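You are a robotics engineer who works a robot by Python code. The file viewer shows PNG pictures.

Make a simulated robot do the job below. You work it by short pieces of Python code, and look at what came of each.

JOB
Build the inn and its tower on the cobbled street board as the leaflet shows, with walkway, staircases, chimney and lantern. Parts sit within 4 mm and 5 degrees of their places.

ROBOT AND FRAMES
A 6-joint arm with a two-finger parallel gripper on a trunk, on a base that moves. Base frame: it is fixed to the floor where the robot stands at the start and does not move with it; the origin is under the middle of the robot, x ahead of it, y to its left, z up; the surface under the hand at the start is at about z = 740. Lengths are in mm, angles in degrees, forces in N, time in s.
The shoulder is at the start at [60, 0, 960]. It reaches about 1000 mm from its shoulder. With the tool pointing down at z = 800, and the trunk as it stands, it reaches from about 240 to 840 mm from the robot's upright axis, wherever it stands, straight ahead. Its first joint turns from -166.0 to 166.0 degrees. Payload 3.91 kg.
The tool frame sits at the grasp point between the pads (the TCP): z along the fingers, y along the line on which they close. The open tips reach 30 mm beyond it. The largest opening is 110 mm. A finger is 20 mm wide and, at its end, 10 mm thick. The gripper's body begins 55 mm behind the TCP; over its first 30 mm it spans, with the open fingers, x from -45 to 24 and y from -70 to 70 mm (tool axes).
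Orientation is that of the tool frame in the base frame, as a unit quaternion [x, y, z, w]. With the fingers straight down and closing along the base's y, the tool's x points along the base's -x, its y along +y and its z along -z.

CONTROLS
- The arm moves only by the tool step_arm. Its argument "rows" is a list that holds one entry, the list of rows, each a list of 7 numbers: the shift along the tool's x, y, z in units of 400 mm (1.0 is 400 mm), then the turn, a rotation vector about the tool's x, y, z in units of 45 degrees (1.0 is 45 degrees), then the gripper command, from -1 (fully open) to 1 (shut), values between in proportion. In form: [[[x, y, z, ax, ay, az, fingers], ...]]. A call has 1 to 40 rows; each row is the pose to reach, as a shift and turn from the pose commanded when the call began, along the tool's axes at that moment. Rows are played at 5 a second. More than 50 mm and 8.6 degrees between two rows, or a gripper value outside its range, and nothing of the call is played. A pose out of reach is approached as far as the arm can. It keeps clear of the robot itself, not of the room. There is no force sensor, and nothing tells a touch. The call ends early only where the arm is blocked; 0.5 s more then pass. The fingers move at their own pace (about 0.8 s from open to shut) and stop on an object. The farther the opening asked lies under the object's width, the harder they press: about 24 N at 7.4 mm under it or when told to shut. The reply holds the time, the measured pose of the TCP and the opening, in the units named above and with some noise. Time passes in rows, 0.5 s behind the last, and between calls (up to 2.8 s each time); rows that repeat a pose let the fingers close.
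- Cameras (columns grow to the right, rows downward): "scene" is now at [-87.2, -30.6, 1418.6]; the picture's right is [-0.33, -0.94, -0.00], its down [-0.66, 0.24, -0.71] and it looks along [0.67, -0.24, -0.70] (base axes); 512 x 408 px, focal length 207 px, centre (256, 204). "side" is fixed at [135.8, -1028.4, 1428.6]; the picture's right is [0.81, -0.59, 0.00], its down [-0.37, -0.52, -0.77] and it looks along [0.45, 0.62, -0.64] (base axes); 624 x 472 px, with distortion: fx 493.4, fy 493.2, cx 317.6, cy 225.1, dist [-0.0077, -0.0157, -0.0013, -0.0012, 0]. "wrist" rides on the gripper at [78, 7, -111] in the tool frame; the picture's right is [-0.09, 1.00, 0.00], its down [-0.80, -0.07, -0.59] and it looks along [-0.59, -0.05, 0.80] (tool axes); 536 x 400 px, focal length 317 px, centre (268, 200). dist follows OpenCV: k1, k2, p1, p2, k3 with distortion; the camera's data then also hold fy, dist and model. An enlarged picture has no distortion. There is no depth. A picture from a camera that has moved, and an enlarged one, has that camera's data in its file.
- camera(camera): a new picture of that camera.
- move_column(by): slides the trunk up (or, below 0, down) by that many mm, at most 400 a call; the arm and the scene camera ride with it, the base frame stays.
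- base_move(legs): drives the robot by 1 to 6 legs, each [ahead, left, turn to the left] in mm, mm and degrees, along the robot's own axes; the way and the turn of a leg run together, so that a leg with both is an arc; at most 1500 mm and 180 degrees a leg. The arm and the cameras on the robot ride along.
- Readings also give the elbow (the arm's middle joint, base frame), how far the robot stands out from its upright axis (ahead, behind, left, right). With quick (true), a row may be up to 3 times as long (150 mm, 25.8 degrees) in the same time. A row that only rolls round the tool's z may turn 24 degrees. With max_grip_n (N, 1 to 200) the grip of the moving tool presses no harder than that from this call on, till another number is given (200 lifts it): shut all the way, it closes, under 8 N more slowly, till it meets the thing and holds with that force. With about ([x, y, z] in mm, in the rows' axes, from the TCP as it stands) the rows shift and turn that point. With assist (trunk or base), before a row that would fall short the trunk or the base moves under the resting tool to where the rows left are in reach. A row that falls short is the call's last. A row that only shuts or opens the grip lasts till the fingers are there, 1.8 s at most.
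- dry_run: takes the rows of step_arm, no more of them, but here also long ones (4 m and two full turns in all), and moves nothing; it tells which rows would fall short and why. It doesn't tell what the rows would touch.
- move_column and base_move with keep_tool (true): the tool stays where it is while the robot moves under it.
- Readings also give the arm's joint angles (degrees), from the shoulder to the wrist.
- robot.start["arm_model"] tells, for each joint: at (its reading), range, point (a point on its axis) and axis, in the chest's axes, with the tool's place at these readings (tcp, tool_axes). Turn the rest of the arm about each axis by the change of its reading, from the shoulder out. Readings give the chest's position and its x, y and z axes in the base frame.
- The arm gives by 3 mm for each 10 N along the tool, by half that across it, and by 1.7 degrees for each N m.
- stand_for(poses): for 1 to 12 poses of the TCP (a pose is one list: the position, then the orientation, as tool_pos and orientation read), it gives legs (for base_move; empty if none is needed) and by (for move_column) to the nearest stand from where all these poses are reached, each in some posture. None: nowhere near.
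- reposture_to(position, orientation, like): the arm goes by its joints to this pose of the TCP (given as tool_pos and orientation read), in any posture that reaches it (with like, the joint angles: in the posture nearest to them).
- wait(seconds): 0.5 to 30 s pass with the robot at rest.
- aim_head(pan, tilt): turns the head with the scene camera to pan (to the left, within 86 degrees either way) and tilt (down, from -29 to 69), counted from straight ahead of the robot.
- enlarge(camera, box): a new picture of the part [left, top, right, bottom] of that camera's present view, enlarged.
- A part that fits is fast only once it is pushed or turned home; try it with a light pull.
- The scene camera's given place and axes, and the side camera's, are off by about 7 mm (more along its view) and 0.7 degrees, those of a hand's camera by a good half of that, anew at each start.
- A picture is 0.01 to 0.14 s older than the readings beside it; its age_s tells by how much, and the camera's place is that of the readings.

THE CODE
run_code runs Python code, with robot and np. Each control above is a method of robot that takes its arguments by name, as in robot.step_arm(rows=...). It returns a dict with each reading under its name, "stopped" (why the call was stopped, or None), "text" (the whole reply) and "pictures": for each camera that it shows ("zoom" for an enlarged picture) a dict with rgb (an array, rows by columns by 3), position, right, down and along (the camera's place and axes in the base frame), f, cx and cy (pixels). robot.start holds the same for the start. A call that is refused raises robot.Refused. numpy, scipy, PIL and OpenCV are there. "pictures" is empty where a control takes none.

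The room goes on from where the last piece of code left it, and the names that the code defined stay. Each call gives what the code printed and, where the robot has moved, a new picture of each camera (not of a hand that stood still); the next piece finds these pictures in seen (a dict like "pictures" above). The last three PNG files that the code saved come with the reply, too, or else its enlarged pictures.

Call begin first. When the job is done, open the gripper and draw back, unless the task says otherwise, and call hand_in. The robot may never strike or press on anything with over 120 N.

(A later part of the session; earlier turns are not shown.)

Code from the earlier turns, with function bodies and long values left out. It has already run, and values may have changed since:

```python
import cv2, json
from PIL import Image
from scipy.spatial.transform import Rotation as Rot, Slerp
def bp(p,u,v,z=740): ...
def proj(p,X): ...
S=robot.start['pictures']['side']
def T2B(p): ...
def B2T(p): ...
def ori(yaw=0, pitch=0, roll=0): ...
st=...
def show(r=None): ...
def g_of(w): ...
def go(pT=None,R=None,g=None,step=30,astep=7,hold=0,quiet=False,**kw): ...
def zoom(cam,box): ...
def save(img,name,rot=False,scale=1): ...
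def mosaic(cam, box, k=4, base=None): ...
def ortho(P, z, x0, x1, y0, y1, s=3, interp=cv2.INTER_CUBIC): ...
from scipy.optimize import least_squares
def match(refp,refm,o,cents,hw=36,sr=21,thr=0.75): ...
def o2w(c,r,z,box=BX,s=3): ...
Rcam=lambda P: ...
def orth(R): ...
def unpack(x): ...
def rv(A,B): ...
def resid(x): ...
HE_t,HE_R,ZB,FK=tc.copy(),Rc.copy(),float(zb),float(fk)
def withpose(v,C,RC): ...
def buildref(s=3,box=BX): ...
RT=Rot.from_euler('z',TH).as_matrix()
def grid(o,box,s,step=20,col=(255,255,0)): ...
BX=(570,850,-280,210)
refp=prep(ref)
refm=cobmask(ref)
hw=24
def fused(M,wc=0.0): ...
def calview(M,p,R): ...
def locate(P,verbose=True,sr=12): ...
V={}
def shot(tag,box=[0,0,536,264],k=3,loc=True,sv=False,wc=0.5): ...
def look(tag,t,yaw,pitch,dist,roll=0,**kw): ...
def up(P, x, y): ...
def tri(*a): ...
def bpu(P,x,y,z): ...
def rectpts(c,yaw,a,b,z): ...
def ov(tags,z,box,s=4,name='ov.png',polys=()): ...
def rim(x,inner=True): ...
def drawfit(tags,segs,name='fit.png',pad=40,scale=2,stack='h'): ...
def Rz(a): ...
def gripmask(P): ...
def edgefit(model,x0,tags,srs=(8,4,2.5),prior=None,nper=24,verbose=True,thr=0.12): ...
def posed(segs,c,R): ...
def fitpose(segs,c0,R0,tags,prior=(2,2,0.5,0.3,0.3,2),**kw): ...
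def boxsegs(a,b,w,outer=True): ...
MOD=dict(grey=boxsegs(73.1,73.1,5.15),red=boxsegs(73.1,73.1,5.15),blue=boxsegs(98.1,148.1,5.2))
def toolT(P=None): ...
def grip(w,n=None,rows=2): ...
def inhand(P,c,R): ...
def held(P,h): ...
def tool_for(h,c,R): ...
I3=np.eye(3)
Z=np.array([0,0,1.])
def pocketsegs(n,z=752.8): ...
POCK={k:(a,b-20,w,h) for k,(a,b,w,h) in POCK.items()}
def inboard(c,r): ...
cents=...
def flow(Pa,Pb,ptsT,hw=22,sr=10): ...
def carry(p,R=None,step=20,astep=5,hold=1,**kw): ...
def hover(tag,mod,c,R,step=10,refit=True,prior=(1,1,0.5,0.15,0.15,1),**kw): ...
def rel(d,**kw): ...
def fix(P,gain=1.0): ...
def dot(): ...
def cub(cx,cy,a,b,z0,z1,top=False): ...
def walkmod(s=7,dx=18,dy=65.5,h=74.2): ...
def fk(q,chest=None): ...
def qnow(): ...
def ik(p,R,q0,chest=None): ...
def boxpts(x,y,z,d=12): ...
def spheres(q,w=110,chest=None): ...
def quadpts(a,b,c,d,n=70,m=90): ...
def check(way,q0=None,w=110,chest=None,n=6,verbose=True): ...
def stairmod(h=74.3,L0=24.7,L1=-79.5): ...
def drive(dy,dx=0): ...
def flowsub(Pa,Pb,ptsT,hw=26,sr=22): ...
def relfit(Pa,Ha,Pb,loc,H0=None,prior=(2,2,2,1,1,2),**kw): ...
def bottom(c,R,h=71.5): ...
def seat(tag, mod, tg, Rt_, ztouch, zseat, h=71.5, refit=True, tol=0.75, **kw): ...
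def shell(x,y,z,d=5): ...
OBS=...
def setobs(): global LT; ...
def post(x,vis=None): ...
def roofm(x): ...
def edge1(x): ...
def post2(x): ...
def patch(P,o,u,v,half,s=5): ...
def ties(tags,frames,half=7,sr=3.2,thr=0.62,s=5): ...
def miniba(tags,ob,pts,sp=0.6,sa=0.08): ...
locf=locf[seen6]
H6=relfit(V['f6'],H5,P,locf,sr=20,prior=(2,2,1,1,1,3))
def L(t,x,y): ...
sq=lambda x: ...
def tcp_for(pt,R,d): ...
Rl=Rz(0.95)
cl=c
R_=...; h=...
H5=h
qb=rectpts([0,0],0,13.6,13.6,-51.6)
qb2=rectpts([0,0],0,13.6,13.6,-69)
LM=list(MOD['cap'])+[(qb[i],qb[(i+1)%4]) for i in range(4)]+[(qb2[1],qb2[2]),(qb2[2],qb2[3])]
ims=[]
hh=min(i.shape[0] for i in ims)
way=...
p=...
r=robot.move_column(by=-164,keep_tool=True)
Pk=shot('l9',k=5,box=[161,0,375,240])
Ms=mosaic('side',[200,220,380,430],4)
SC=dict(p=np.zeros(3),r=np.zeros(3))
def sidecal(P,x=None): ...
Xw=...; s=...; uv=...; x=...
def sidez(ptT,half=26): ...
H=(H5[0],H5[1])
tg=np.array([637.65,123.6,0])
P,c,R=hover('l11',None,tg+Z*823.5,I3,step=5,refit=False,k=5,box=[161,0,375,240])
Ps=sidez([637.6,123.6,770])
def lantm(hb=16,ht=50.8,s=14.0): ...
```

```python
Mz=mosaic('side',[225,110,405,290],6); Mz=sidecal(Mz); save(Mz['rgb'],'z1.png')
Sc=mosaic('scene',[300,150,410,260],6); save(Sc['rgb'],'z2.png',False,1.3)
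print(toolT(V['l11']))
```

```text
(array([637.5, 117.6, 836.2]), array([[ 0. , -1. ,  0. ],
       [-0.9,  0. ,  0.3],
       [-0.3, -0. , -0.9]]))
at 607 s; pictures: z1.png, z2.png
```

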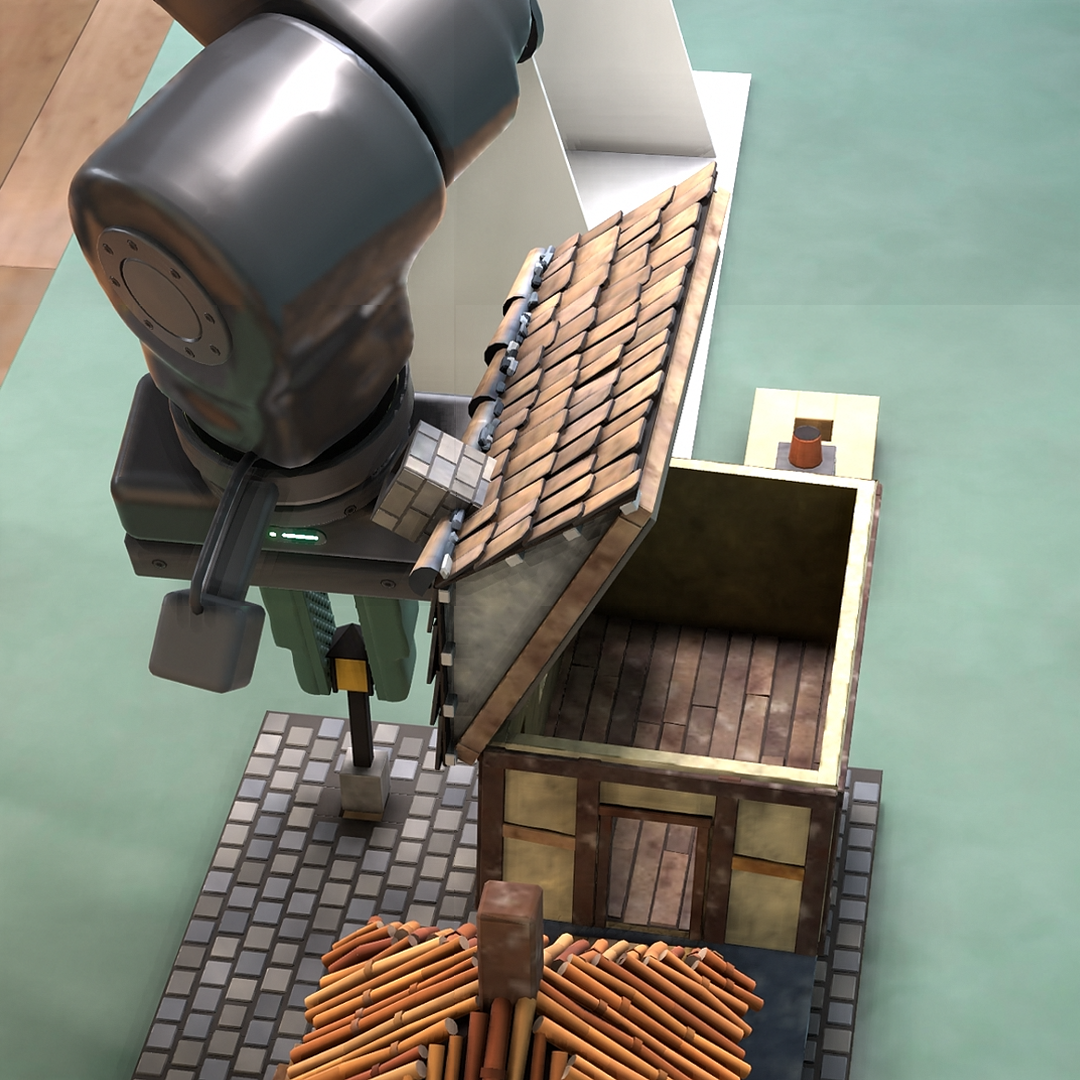

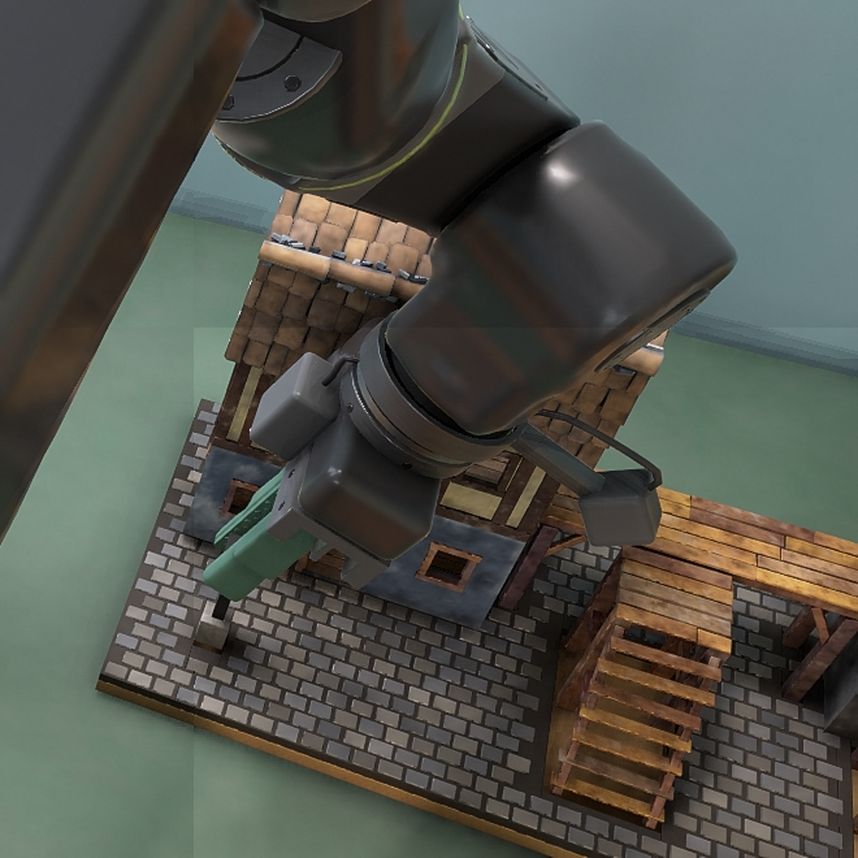

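```python
ims=[]
def sv():
    z=zoom('side',[255,130,395,260]); ims.append(z['rgb'])
for k in range(3):
    rel([-0.5,0,3.5],step=0.7,hold=1); sv()
save(np.hstack(ims),'z.png')
```

```text
t=609 T [637.1 118.1 841.2] err [0.5 0.4 1.3] rerr [0.13, 0.06, 0.04] w 14.7 J [64.8, 46.5, 0.0, 76.3, 21.0, 65.2, -119.6] stop None
t=611 T [635.3 118.8 845.1] err [-0.9  1.1  1.7] rerr [0.18, -0.11, 0.12] w 14.7 J [64.9, 46.1, 0.0, 76.4, 20.9, 65.5, -119.5] stop None
t=612 T [635.8 119.1 845.2] err [ 0.1  1.4 -1.7] rerr [0.12, 0.04, 0.14] w 14.7 J [64.9, 45.8, 0.0, 76.4, 20.9, 65.8, -119.4] stop None
at 612 s; pictures: scene, wrist, side, z.png
```

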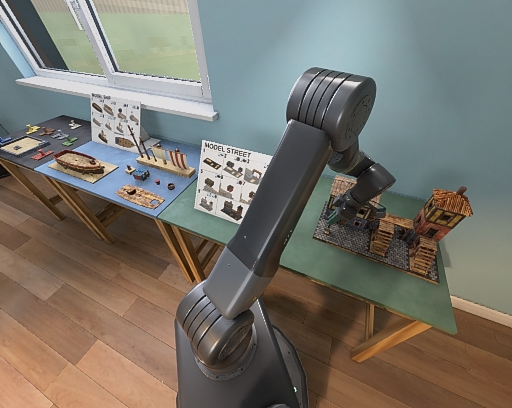

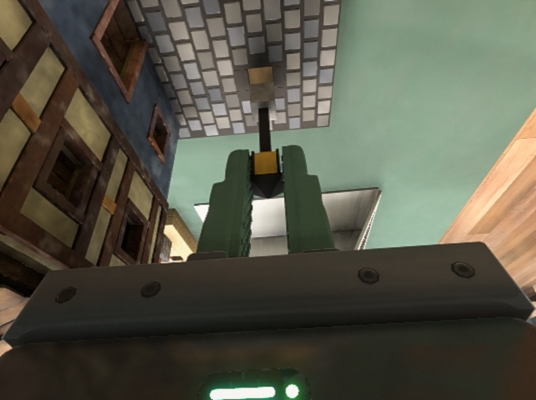

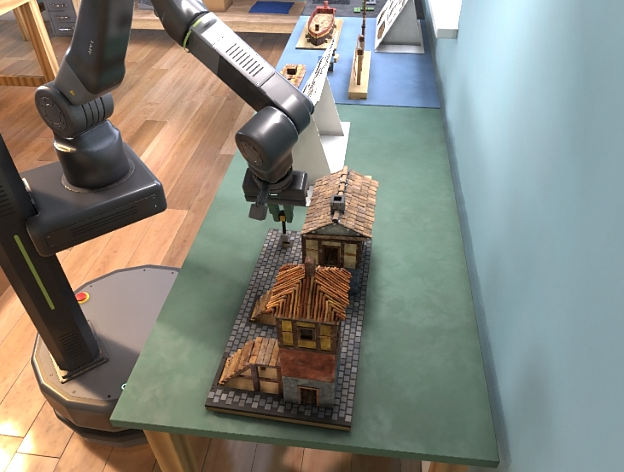

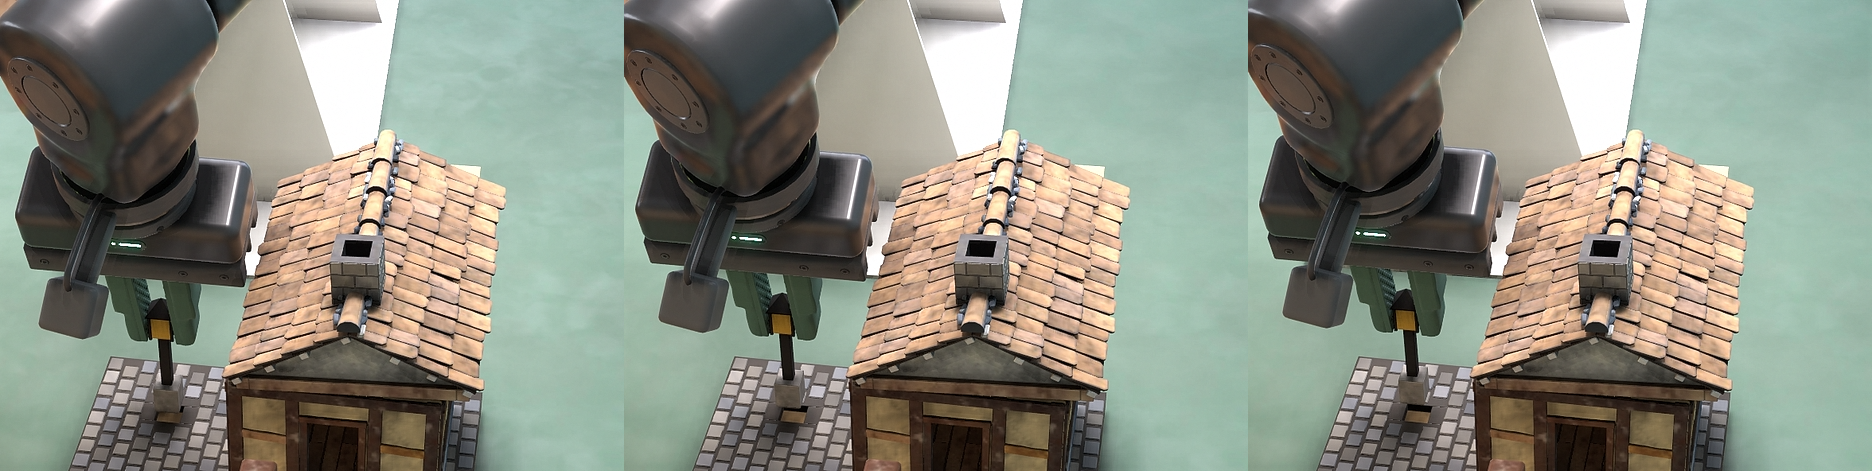

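```python
rel([-45,0,5],step=8,quiet=True)
carry(*tool_for(H,[525,110,830],I3),quiet=True)
P,c,R=hover('l12',None,np.array([525,110,809.]),I3,step=5,refit=False); fix(P,0.8)
P,c,R=hover('l13',None,np.array([525,110,806.]),I3,step=1.5,refit=False); fix(P,0.4)
P,c,R=hover('l14',None,np.array([525,110,803.8]),I3,step=1,refit=False,k=5,box=[161,0,375,240],loc=False)
Ps=sidez([525,110,770])
drawfit([P],list(posed(lantm(),c,R)),'a.png',pad=50,scale=1); drawfit([Ps],list(posed(lantm(),c,R)),'b.png',pad=30,scale=3)
```

```text
locate n 165 rms 0.28 d [0.51, -0.52, 0.16] [-0.17, -0.02, -0.04] tool [524.2 104.4 821.7] cmd err [-0.2  0.3 -0.1]
  -> l12 off target [-0.24, 0.32, -0.13] rot [0.03, -0.06, 0.03] meas err [-0.3  0.5  0.1] w 14.7
  locate n 166 rms 0.29 d [0.28, -0.49, 0.31] [-0.09, -0.07, -0.07] tool [524.8 103.9 821.2] cmd err [ 0.3 -0.2  2.4]
  -> l13 off target [0.29, -0.18, 2.37] rot [0.1, 0.01, 0.04] meas err [-1.2  0.5  2.7] w 14.7
  -> l14 off target [-0.31, -0.21, 4.03] rot [0.5, -0.1, 0.06] meas err [-1.2 -0.1  4.7] w 14.7
at 619 s; pictures: scene, wrist, side, a.png, b.png
```

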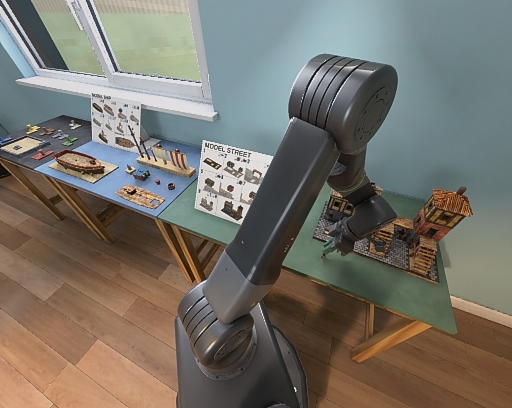

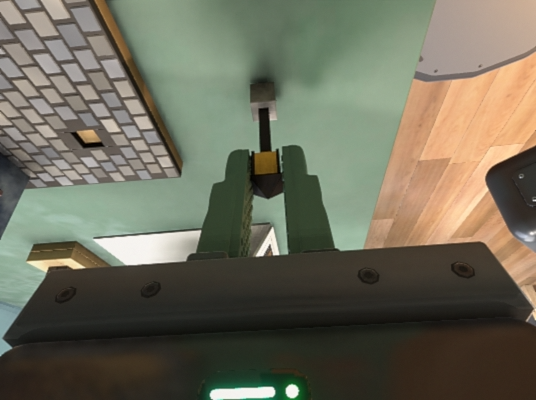

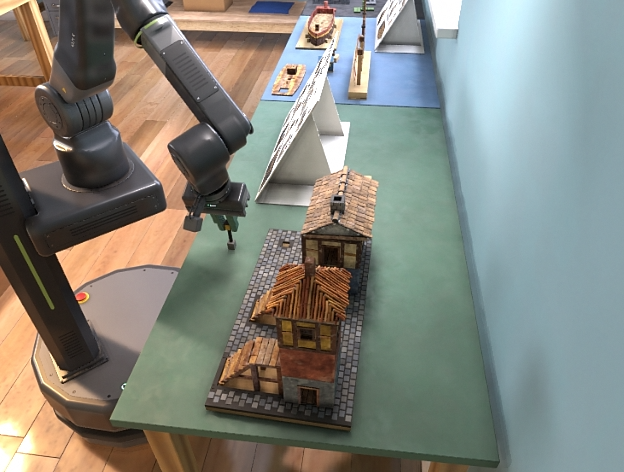

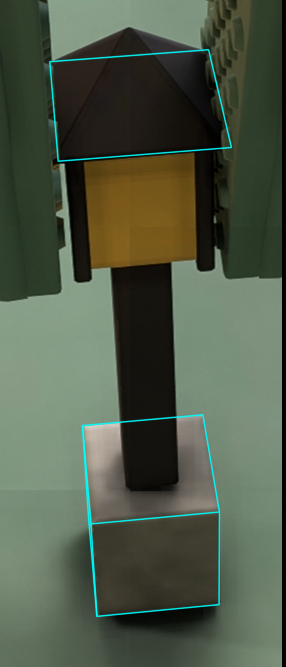

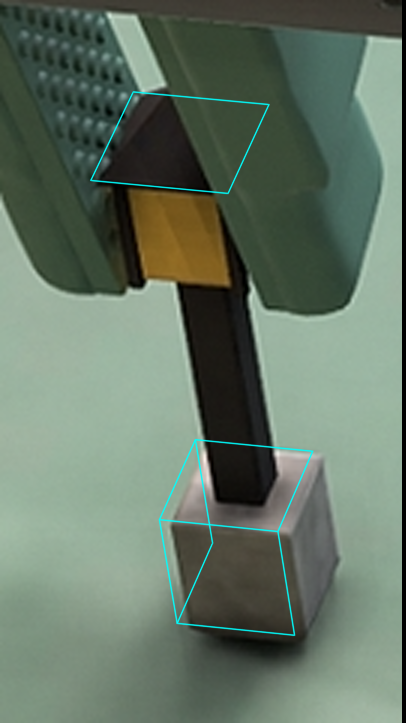

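```python
rel([0,0,3.6],step=1.5,hold=2)
grip(18,rows=4); grip(34,rows=4)
P=shot('l15',loc=False,k=5,box=[161,0,375,240])
rel([0,-18,50],step=8,hold=1)
Ps=sidez([525,110,770]); save(Ps['rgb'],'z.png')
OBS['lant']=shell((517,533),(102,118),(738,817)); OBS['iroof']=OBS['iroof']+[3,0,3]; setobs()
way=[([560,60,980],ori(60,10)),([700,30,1020],ori(0,0))]
check(way,w=44,n=4)
go(*way[0],quiet=True,g=g_of(44)); go(*way[1],hold=2); P=shot('e1'); fix(P)
go([747,20,1020],ori(90,0),hold=2); shot('e2')
go([747,45,1020],ori(-90,0),hold=2); shot('e3')
save(np.hstack([V[t]['rgb'][::-1,::-1][:,450:1100] for t in ('e1','e2','e3')]),'e.png')
```

```text
t=620 T [523.5 104.1 821.5] err [-1.  -0.   1.2] rerr [0.24, -0.01, 0.18] w 14.7 J [71.4, 40.7, 0.0, 93.2, 21.9, 57.0, -129.7] stop None
t=621 T [524.5 104.2 818.7] err [-0.   0.1 -1.6] rerr [-0.11, -0.23, 0.1] w 17.7 J [71.3, 40.7, 0.0, 93.6, 21.8, 56.1, -129.7] stop None
t=622 T [524.7 104.6 818.2] err [ 0.2  0.5 -2.1] rerr [-0.07, -0.13, 0.11] w 33.8 J [71.2, 40.7, 0.0, 93.6, 21.8, 56.1, -129.7] stop None
t=624 T [523.8  84.9 870.2] err [-0.7 -1.3 -0.1] rerr [-0.17, -0.08, 0.12] w 33.8 J [73.4, 36.1, 0.0, 90.4, 19.7, 63.9, -128.2] stop None
[560  60 980] q [ 70.6  27.   83.   10.6  69.4 -88.8] ikerr 0.0 jmargin 46 leaflet {'fing': 52}
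[ 700   30 1020] q [ 64.1  42.4  53.   -0.   84.6 -18.6] ikerr 0.0 jmargin 30 leaflet {'fing': 50}
t=628 T [ 699.    30.1 1021.3] err [-1.   0.1  1.3] rerr [0.24, -0.27, 0.1] w 43.7 J [64.0, 42.1, 0.0, 53.4, 0.3, 84.3, -18.7] stop None
  locate n 286 rms 0.21 d [0.0, 0.55, -0.44] [0.07, -0.02, 0.06] tool [ 699.3   30.8 1019.8] cmd err [-0.7  0.8 -0.2]
t=631 T [ 748.9   19.6 1019.4] err [ 1.9 -0.4 -0.6] rerr [-0.21, 0.09, -0.05] w 43.7 J [63.5, 49.3, 0.0, 40.8, -0.3, 89.8, -107.9] stop None
  locate n 330 rms 0.17 d [-0.06, -0.46, -0.07] [0.03, 0.12, 0.05] tool [ 748.1   19.3 1019. ] cmd err [ 1.1 -0.7 -1. ]
t=637 T [ 747.4   45.9 1019.6] err [ 0.4  0.9 -0.4] rerr [0.09, 0.21, -0.05] w 43.7 J [61.4, 47.9, 0.0, 43.5, -0.1, 88.7, 74.3] stop None
  locate n 243 rms 0.15 d [0.43, -0.33, -0.23] [0.02, -0.03, -0.02] tool [ 747.6   45.1 1019.1] cmd err [ 0.6  0.1 -0.9]
at 637 s; pictures: scene, wrist, side, z.png, e.png
```

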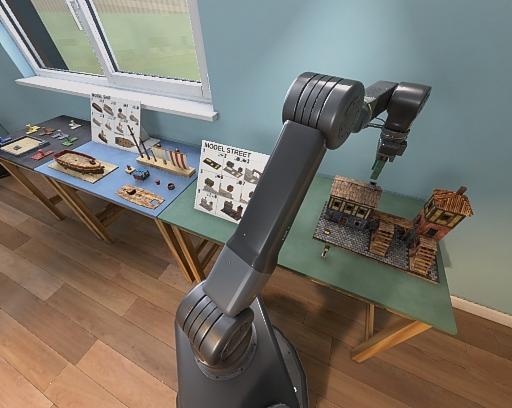

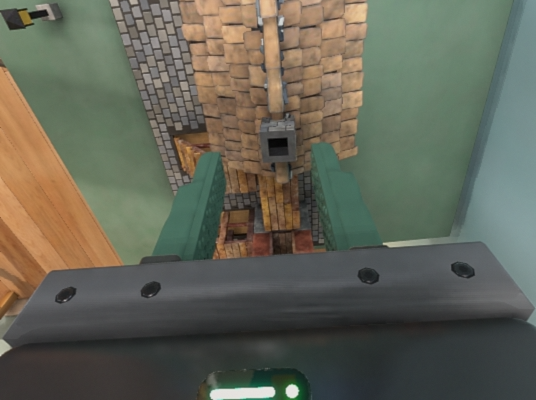

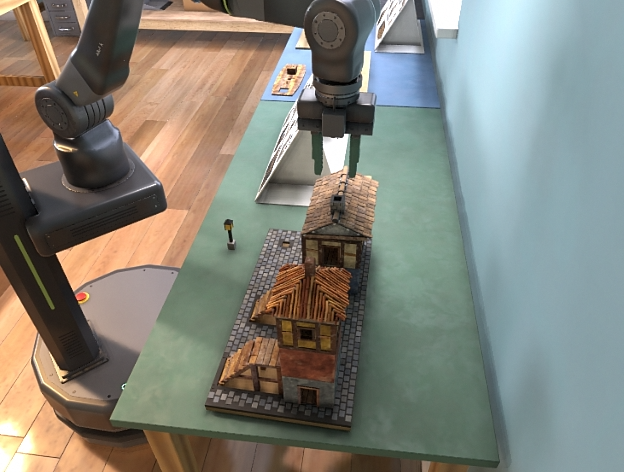

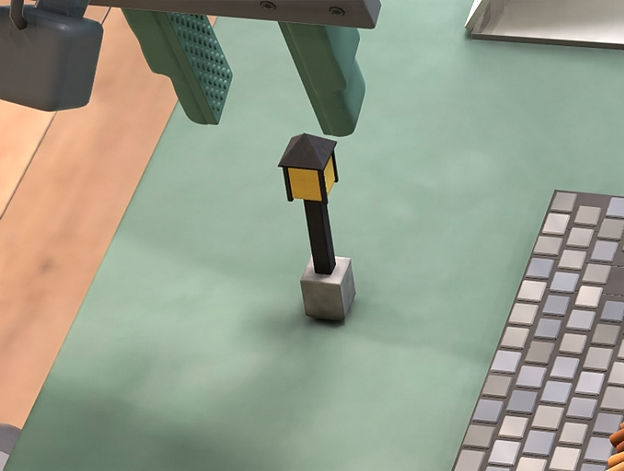

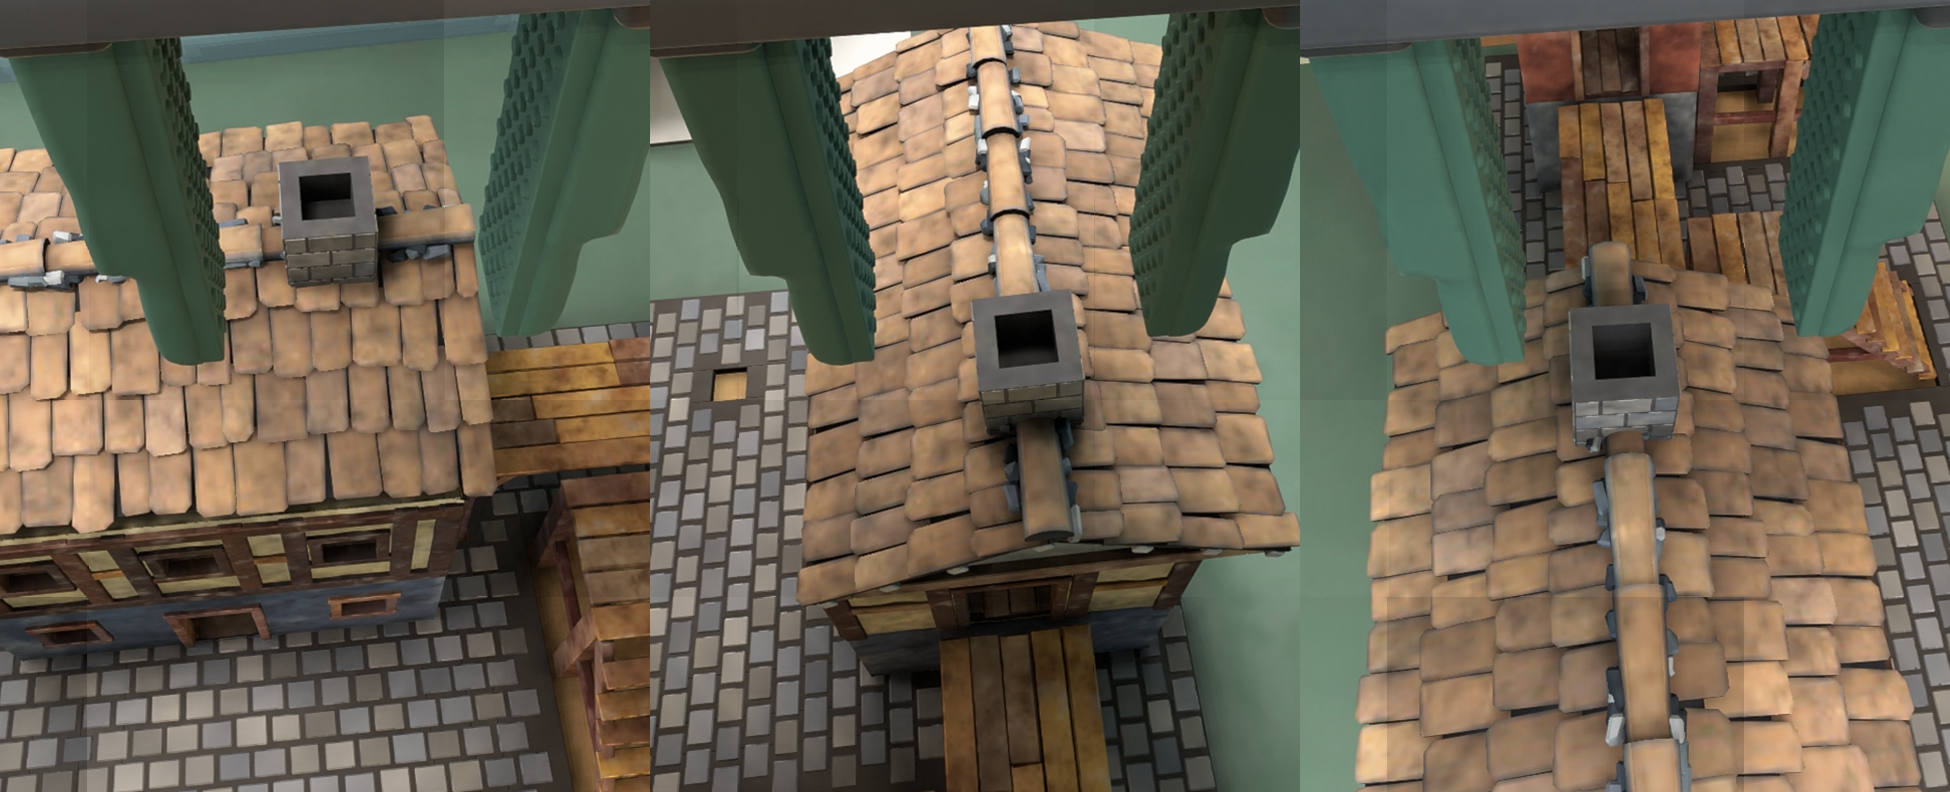

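```python
print(np.round(np.array(MOD['stub']).reshape(-1,6),2))
print(tri(('e1',450+325,195),('e2',450+378,338),('e3',450+322,350)))
for t in ['e1','e2','e3']: print(t,V[t]['rgb'].shape)
save(np.vstack([V[t]['rgb'][::-1,::-1] for t in ['e1','e2','e3']]),'e123.png')
```

```text
[[ 11.2  11.2   0.  -11.2  11.2   0. ]
 [-11.2  11.2   0.  -11.2 -11.2   0. ]
 [-11.2 -11.2   0.   11.2 -11.2   0. ]
 [ 11.2 -11.2   0.   11.2  11.2   0. ]
 [  6.3   6.3   0.   -6.3   6.3   0. ]
 [ -6.3   6.3   0.   -6.3  -6.3   0. ]
 [ -6.3  -6.3   0.    6.3  -6.3   0. ]
 [  6.3  -6.3   0.    6.3   6.3   0. ]]
(array([753.6,  33.2, 946.3]), np.float64(0.51))
e1 (792, 1608, 3)
e2 (792, 1608, 3)
e3 (792, 1608, 3)
at 637 s; pictures: none, as the robot has not moved
```

View /tmp/e123.png

```text
The path /tmp/e123.png does not exist. Please provide a valid path.
```

```python
import os; print(os.getcwd())
c,R=fitpose(MOD['stub'],np.array([753.6,33.2,946.3]),I3,['e1','e2','e3'],prior=(3,3,3,8,8,8),srs=(10,5,2.5))
drawfit(['e1','e2','e3'],posed(MOD['stub'],c,R),'fit.png',pad=90,scale=2)
save(np.vstack([V[t]['rgb'][::-1,::-1] for t in ['e1','e2','e3']]),'e123.png',scale=0.7)
```

```text
/workdir/runs/start0
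  fit [-0.32, -0.2, -0.21, -0.14, -2.83, -0.26] n 534 med 0.53
  part at [753.28, 33.0, 946.09] yaw,pitch,roll [-0.25, -2.83, -0.13]
at 637 s; pictures: fit.png, e123.png
```

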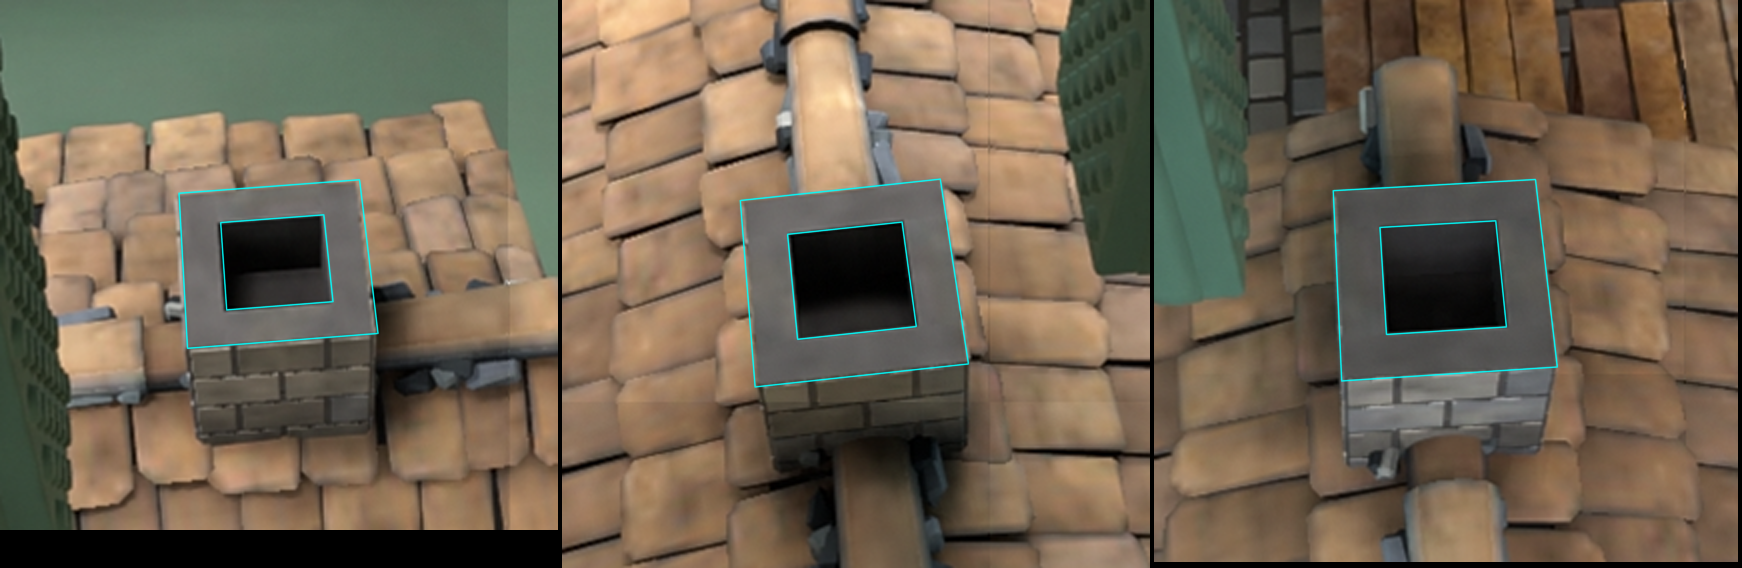

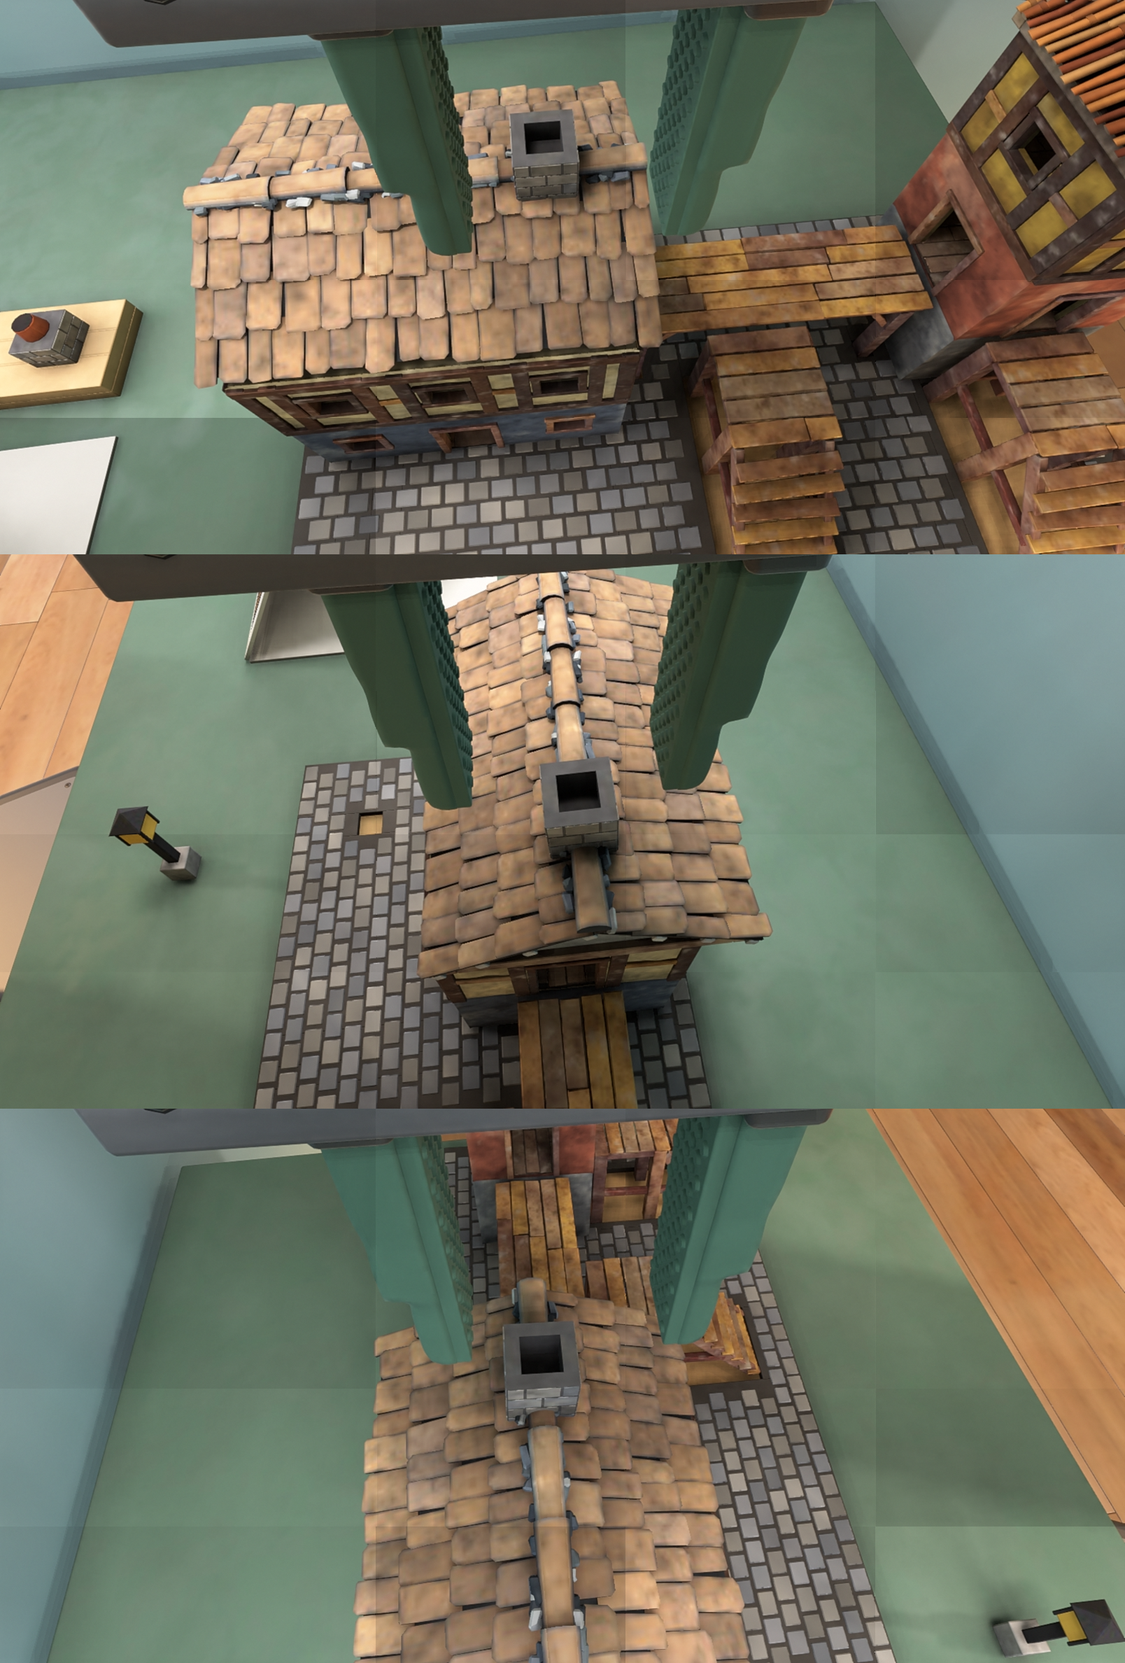

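```python
cR,RR_=c,R
print(H6)
pg,Rg=tool_for(H6,cR,RR_); print(pg, RT.T@Rg)
zt=(RT.T@Rg)[:,2]
check([([747,45,1020],ori(0,0)),([750,40,1020],ori(90,0)),(pg-zt*40,Rg),(pg,Rg)],w=44)
```

```text
(array([ 0.9, -0. , 11.1]), array([[-0., -1., -0.],
       [-1.,  0.,  0.],
       [-0.,  0., -1.]]))
[752.8  33.9 957.2] [[-0. -1.  0.]
 [-1.  0. -0.]
 [ 0. -0. -1.]]
[ 747   45 1020] q [ 61.5  48.   43.2  -0.   88.8 -15.9] ikerr 0.0 jmargin 26 leaflet {'fing': 41}
[ 750   40 1020] q [  61.8   48.7   41.8   -0.    89.3 -106.3] ikerr 0.0 jmargin 26 leaflet {'fing': 42}
[751.   33.9 997.2] q [  62.5   48.6   45.7    0.7   83.2 -106.5] ikerr 0.0 jmargin 27 leaflet {'fing': 19}
[752.8  33.9 957.2] q [  62.5   50.4   49.     0.7   78.2 -106.5] ikerr 0.0 jmargin 33 leaflet {'body': 63, 'fing': 4}
at 637 s; pictures: none, as the robot has not moved
```

```python
go([747,45,1020],ori(0,0),quiet=True); go([750,40,1020],ori(90,0),g=g_of(44),quiet=True)
go(pg-zt*30,Rg,step=15,hold=2)
P=shot('e4'); c,R=fitpose(MOD['stub'],cR,RR_,['e1','e2','e3','e4'],prior=(3,3,3,8,8,8),srs=(6,3,2.5))
print(toolT(P)[0]-(pg-zt*30)); inhand(P,c,R)
save(P['rgb'],'e4.png',True)
```

```text
t=644 T [751.4  33.4 987.1] err [-0.  -0.5 -0.1] rerr [-0.29, -0.07, 0.04] w 43.7 J [62.4, 48.8, 0.0, 47.0, 0.3, 81.7, -106.4] stop None
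  locate n 288 rms 0.19 d [0.3, -0.47, -0.43] [0.07, 0.2, 0.02] tool [752.  33. 986.] cmd err [ 0.5 -0.9 -1.2]
  fit [0.08, 0.04, 0.04, -0.26, 0.57, 0.07] n 719 med 0.56
  part at [753.36, 33.04, 946.13] yaw,pitch,roll [-0.17, -2.26, -0.39]
[ 0.5 -0.9 -1.2]
  in hand [-0.28, 0.17, 39.85] rot [-90.32, 0.0, 179.94]
at 644 s; pictures: scene, wrist, side, e4.png
```

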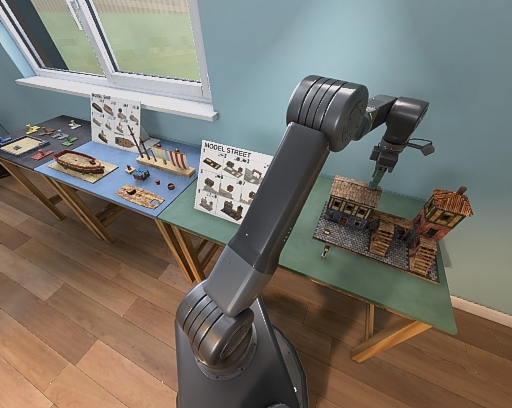

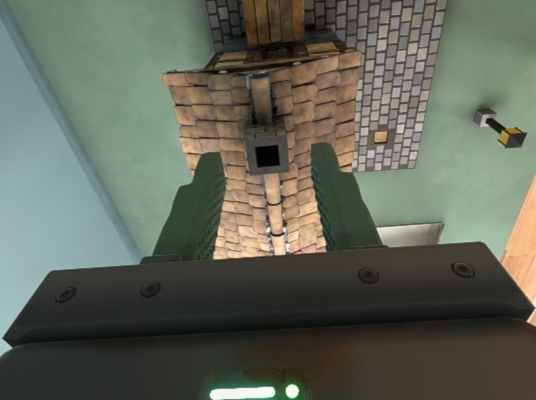

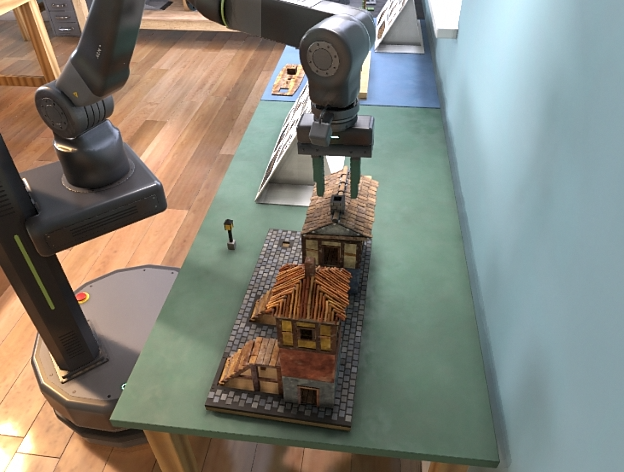

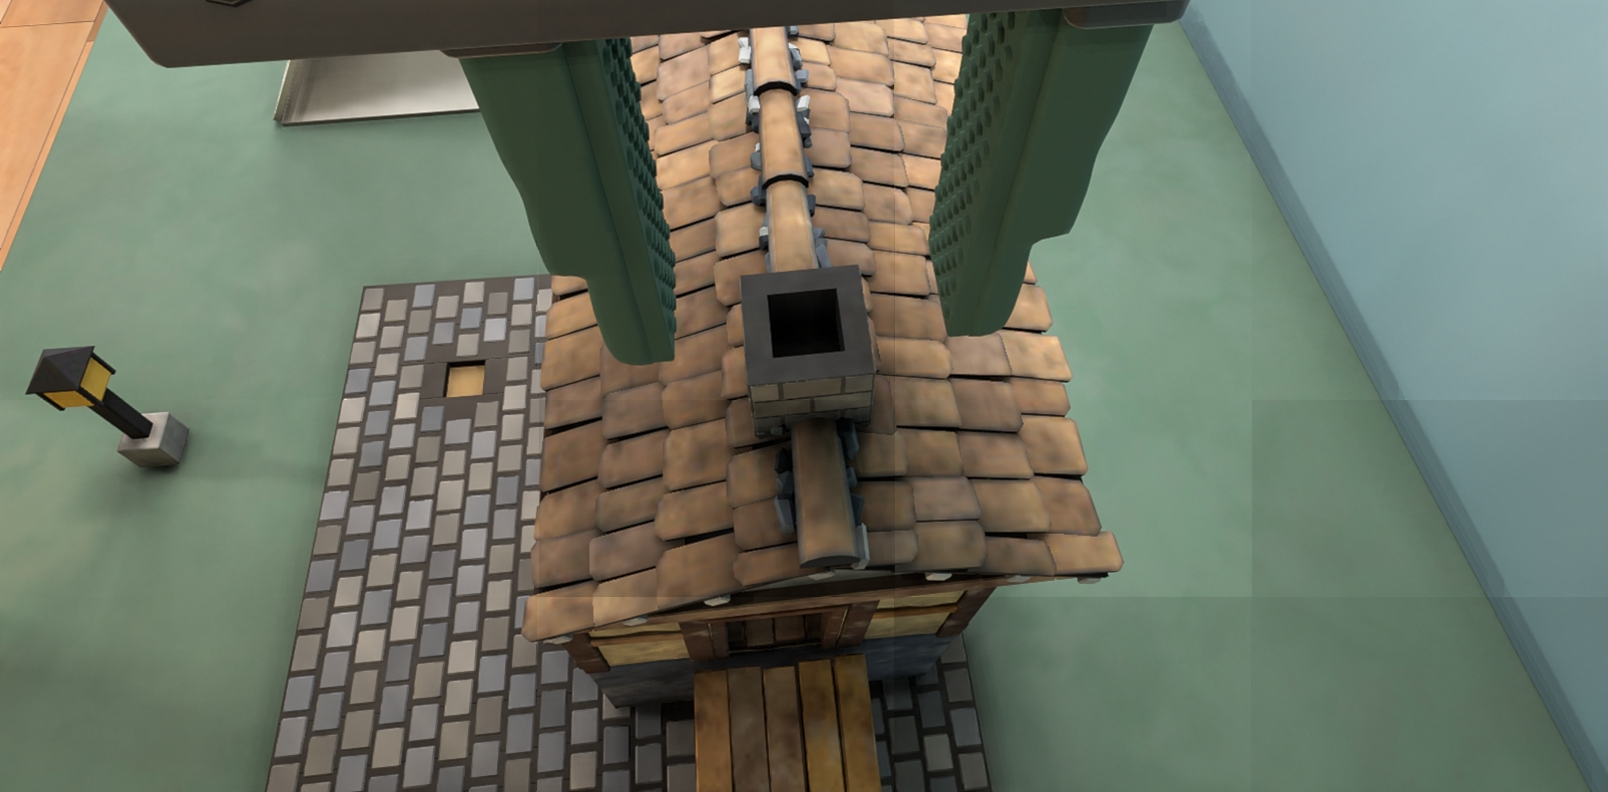

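```python
cR,RR_=c,R
pg,Rg=tool_for(H6,cR,RR_)
go(pg+[-0.2,0.5,0.6],Rg,step=8,hold=2)
kw=dict(k=4,box=[100,0,436,264])
P=shot('e5',**kw); c,R=fitpose(MOD['stub'],cR,RR_,['e5'],prior=(1,1,0.5,0.3,0.3,1),srs=(8,4,2.5)); inhand(P,c,R)
grip(0,200,rows=3)
P=shot('e6',**kw); c,R=fitpose(MOD['stub'],c,R,['e6'],prior=(1,1,0.5,0.3,0.3,1),srs=(8,4,2.5)); H=inhand(P,c,R)
print(locf if len(locf)<10 else len(locf))
Hr=relfit(V['f7'],H6,P,locf,sr=30,prior=(2,2,2,3,3,3)); print(Hr, Rot.from_matrix(Hr[1]).as_euler('ZYX',degrees=True))
save(P['rgb'],'e6.png',True)
```

```text
t=645 T [753.6  34.1 957.8] err [ 0.9 -0.4 -0.1] rerr [-0.3, 0.22, -0.04] w 43.7 J [62.2, 50.3, 0.0, 49.0, 0.0, 78.7, -106.1] stop None
  locate n 239 rms 0.31 d [0.63, -0.08, -0.63] [0.07, 0.17, 0.02] tool [753.7  33.8 957. ] cmd err [ 1.  -0.7 -0.8]
  fit [0.33, -0.12, 0.06, -0.02, 0.0, 0.15] n 188 med 0.39
  part at [753.7, 32.92, 946.19] yaw,pitch,roll [-0.02, -2.26, -0.41]
  in hand [0.79, 0.36, 10.83] rot [-90.47, 0.61, -179.87]
t=646 T [753.8  33.9 957.9] err [ 1.1 -0.6  0. ] rerr [-0.29, 0.22, -0.08] w 21.6 J [62.2, 50.4, 0.0, 48.8, -0.1, 78.9, -106.1] stop None
  locate n 235 rms 0.30 d [0.52, -0.3, -0.55] [0.04, 0.19, 0.04] tool [753.8  33.7 957. ] cmd err [ 1.1 -0.8 -0.9]
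  fit [0.31, -0.11, 0.38, -0.14, -0.05, -0.01] n 139 med 0.35
  part at [754.01, 32.81, 946.57] yaw,pitch,roll [-0.02, -2.31, -0.54]
  in hand [0.77, 0.08, 10.44] rot [-90.47, 0.76, 179.97]
23
  relfit n 23 d [-0.06, 0.07, -0.83, 0.57, -0.77, 0.04] med 0.33
(array([ 0.8,  0. , 10.3]), array([[-0., -1.,  0.],
       [-1.,  0.,  0.],
       [-0., -0., -1.]])) [ -90.3    0.9 -179.3]
at 646 s; pictures: scene, wrist, side, e6.png
```

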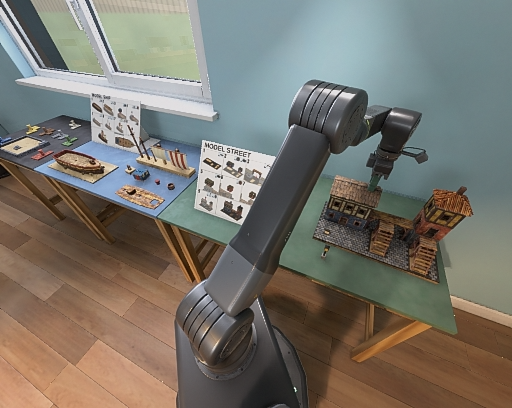

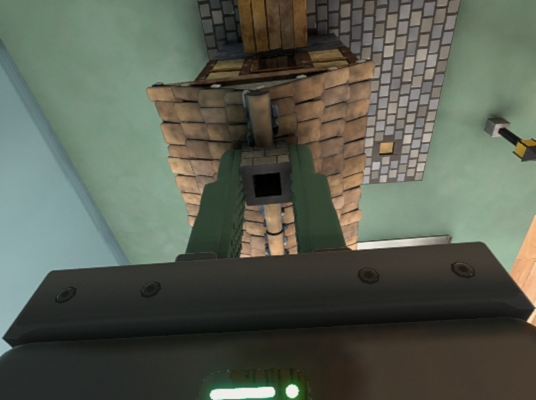

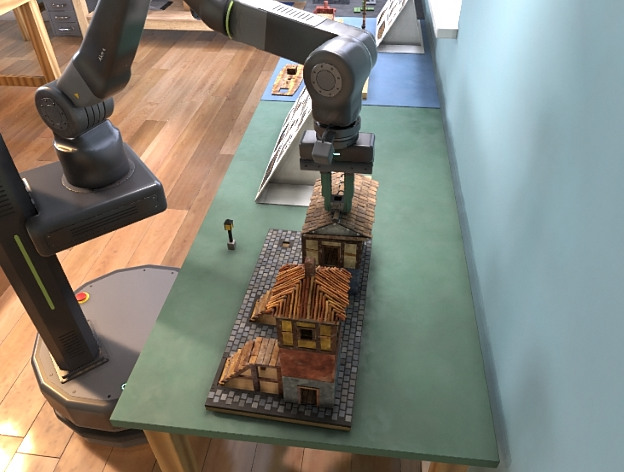

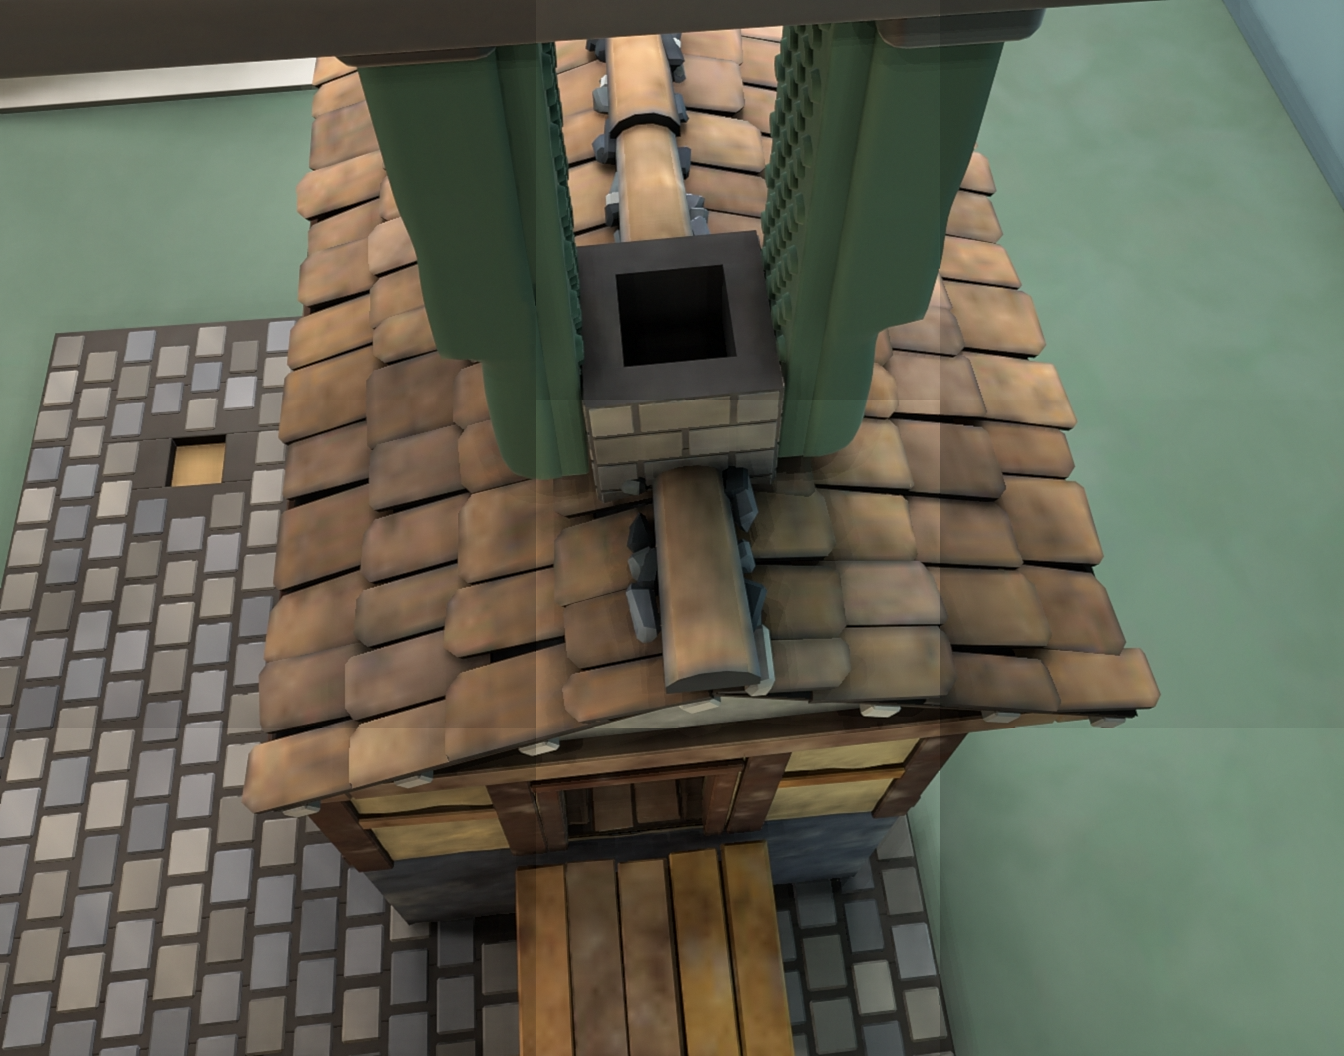

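```python
H=Hr
carry(B2T(st['p'])+[0,0,14],step=4,hold=2)
tg=np.array([747.55,33.95,0]); Rt_=Rz(-0.15)
P,c,R=hover('e7',None,tg+Z*960,Rt_,step=4,refit=False,**kw)
H=relfit(V['f7'],H6,P,locf,sr=30,prior=(2,2,2,3,3,3)); c,R=held(P,H); print(c,Rot.from_matrix(R).as_euler('ZYX',degrees=True))
save(P['rgb'],'e7.png',True,scale=0.7)
Sz=sidez([747,70,890],40); save(Sz['rgb'],'sz.png',scale=1.5)
```

```text
t=648 T [752.9  34.8 971.7] err [ 0.1  0.3 -0.2] rerr [-0.29, 0.22, -0.08] w 21.6 J [62.2, 49.8, 0.0, 47.7, -0.1, 80.6, -106.1] stop None
  locate n 209 rms 0.33 d [0.91, -1.06, -0.01] [-0.03, 0.24, 0.01] tool [749.   33.6 969.5] cmd err [ 1.2 -1.3 -0.8]
  -> e7 off target [1.18, -1.37, -0.77] rot [-0.12, 0.22, -0.06] meas err [-0.1 -0.3 -0.7] w 21.6
  relfit n 23 d [-0.14, 0.05, -0.8, 0.53, -0.63, 0.07] med 0.4
[748.7  32.7 959.2] [-0.2  0.3 -0.3]
at 649 s; pictures: scene, wrist, side, e7.png, sz.png
```

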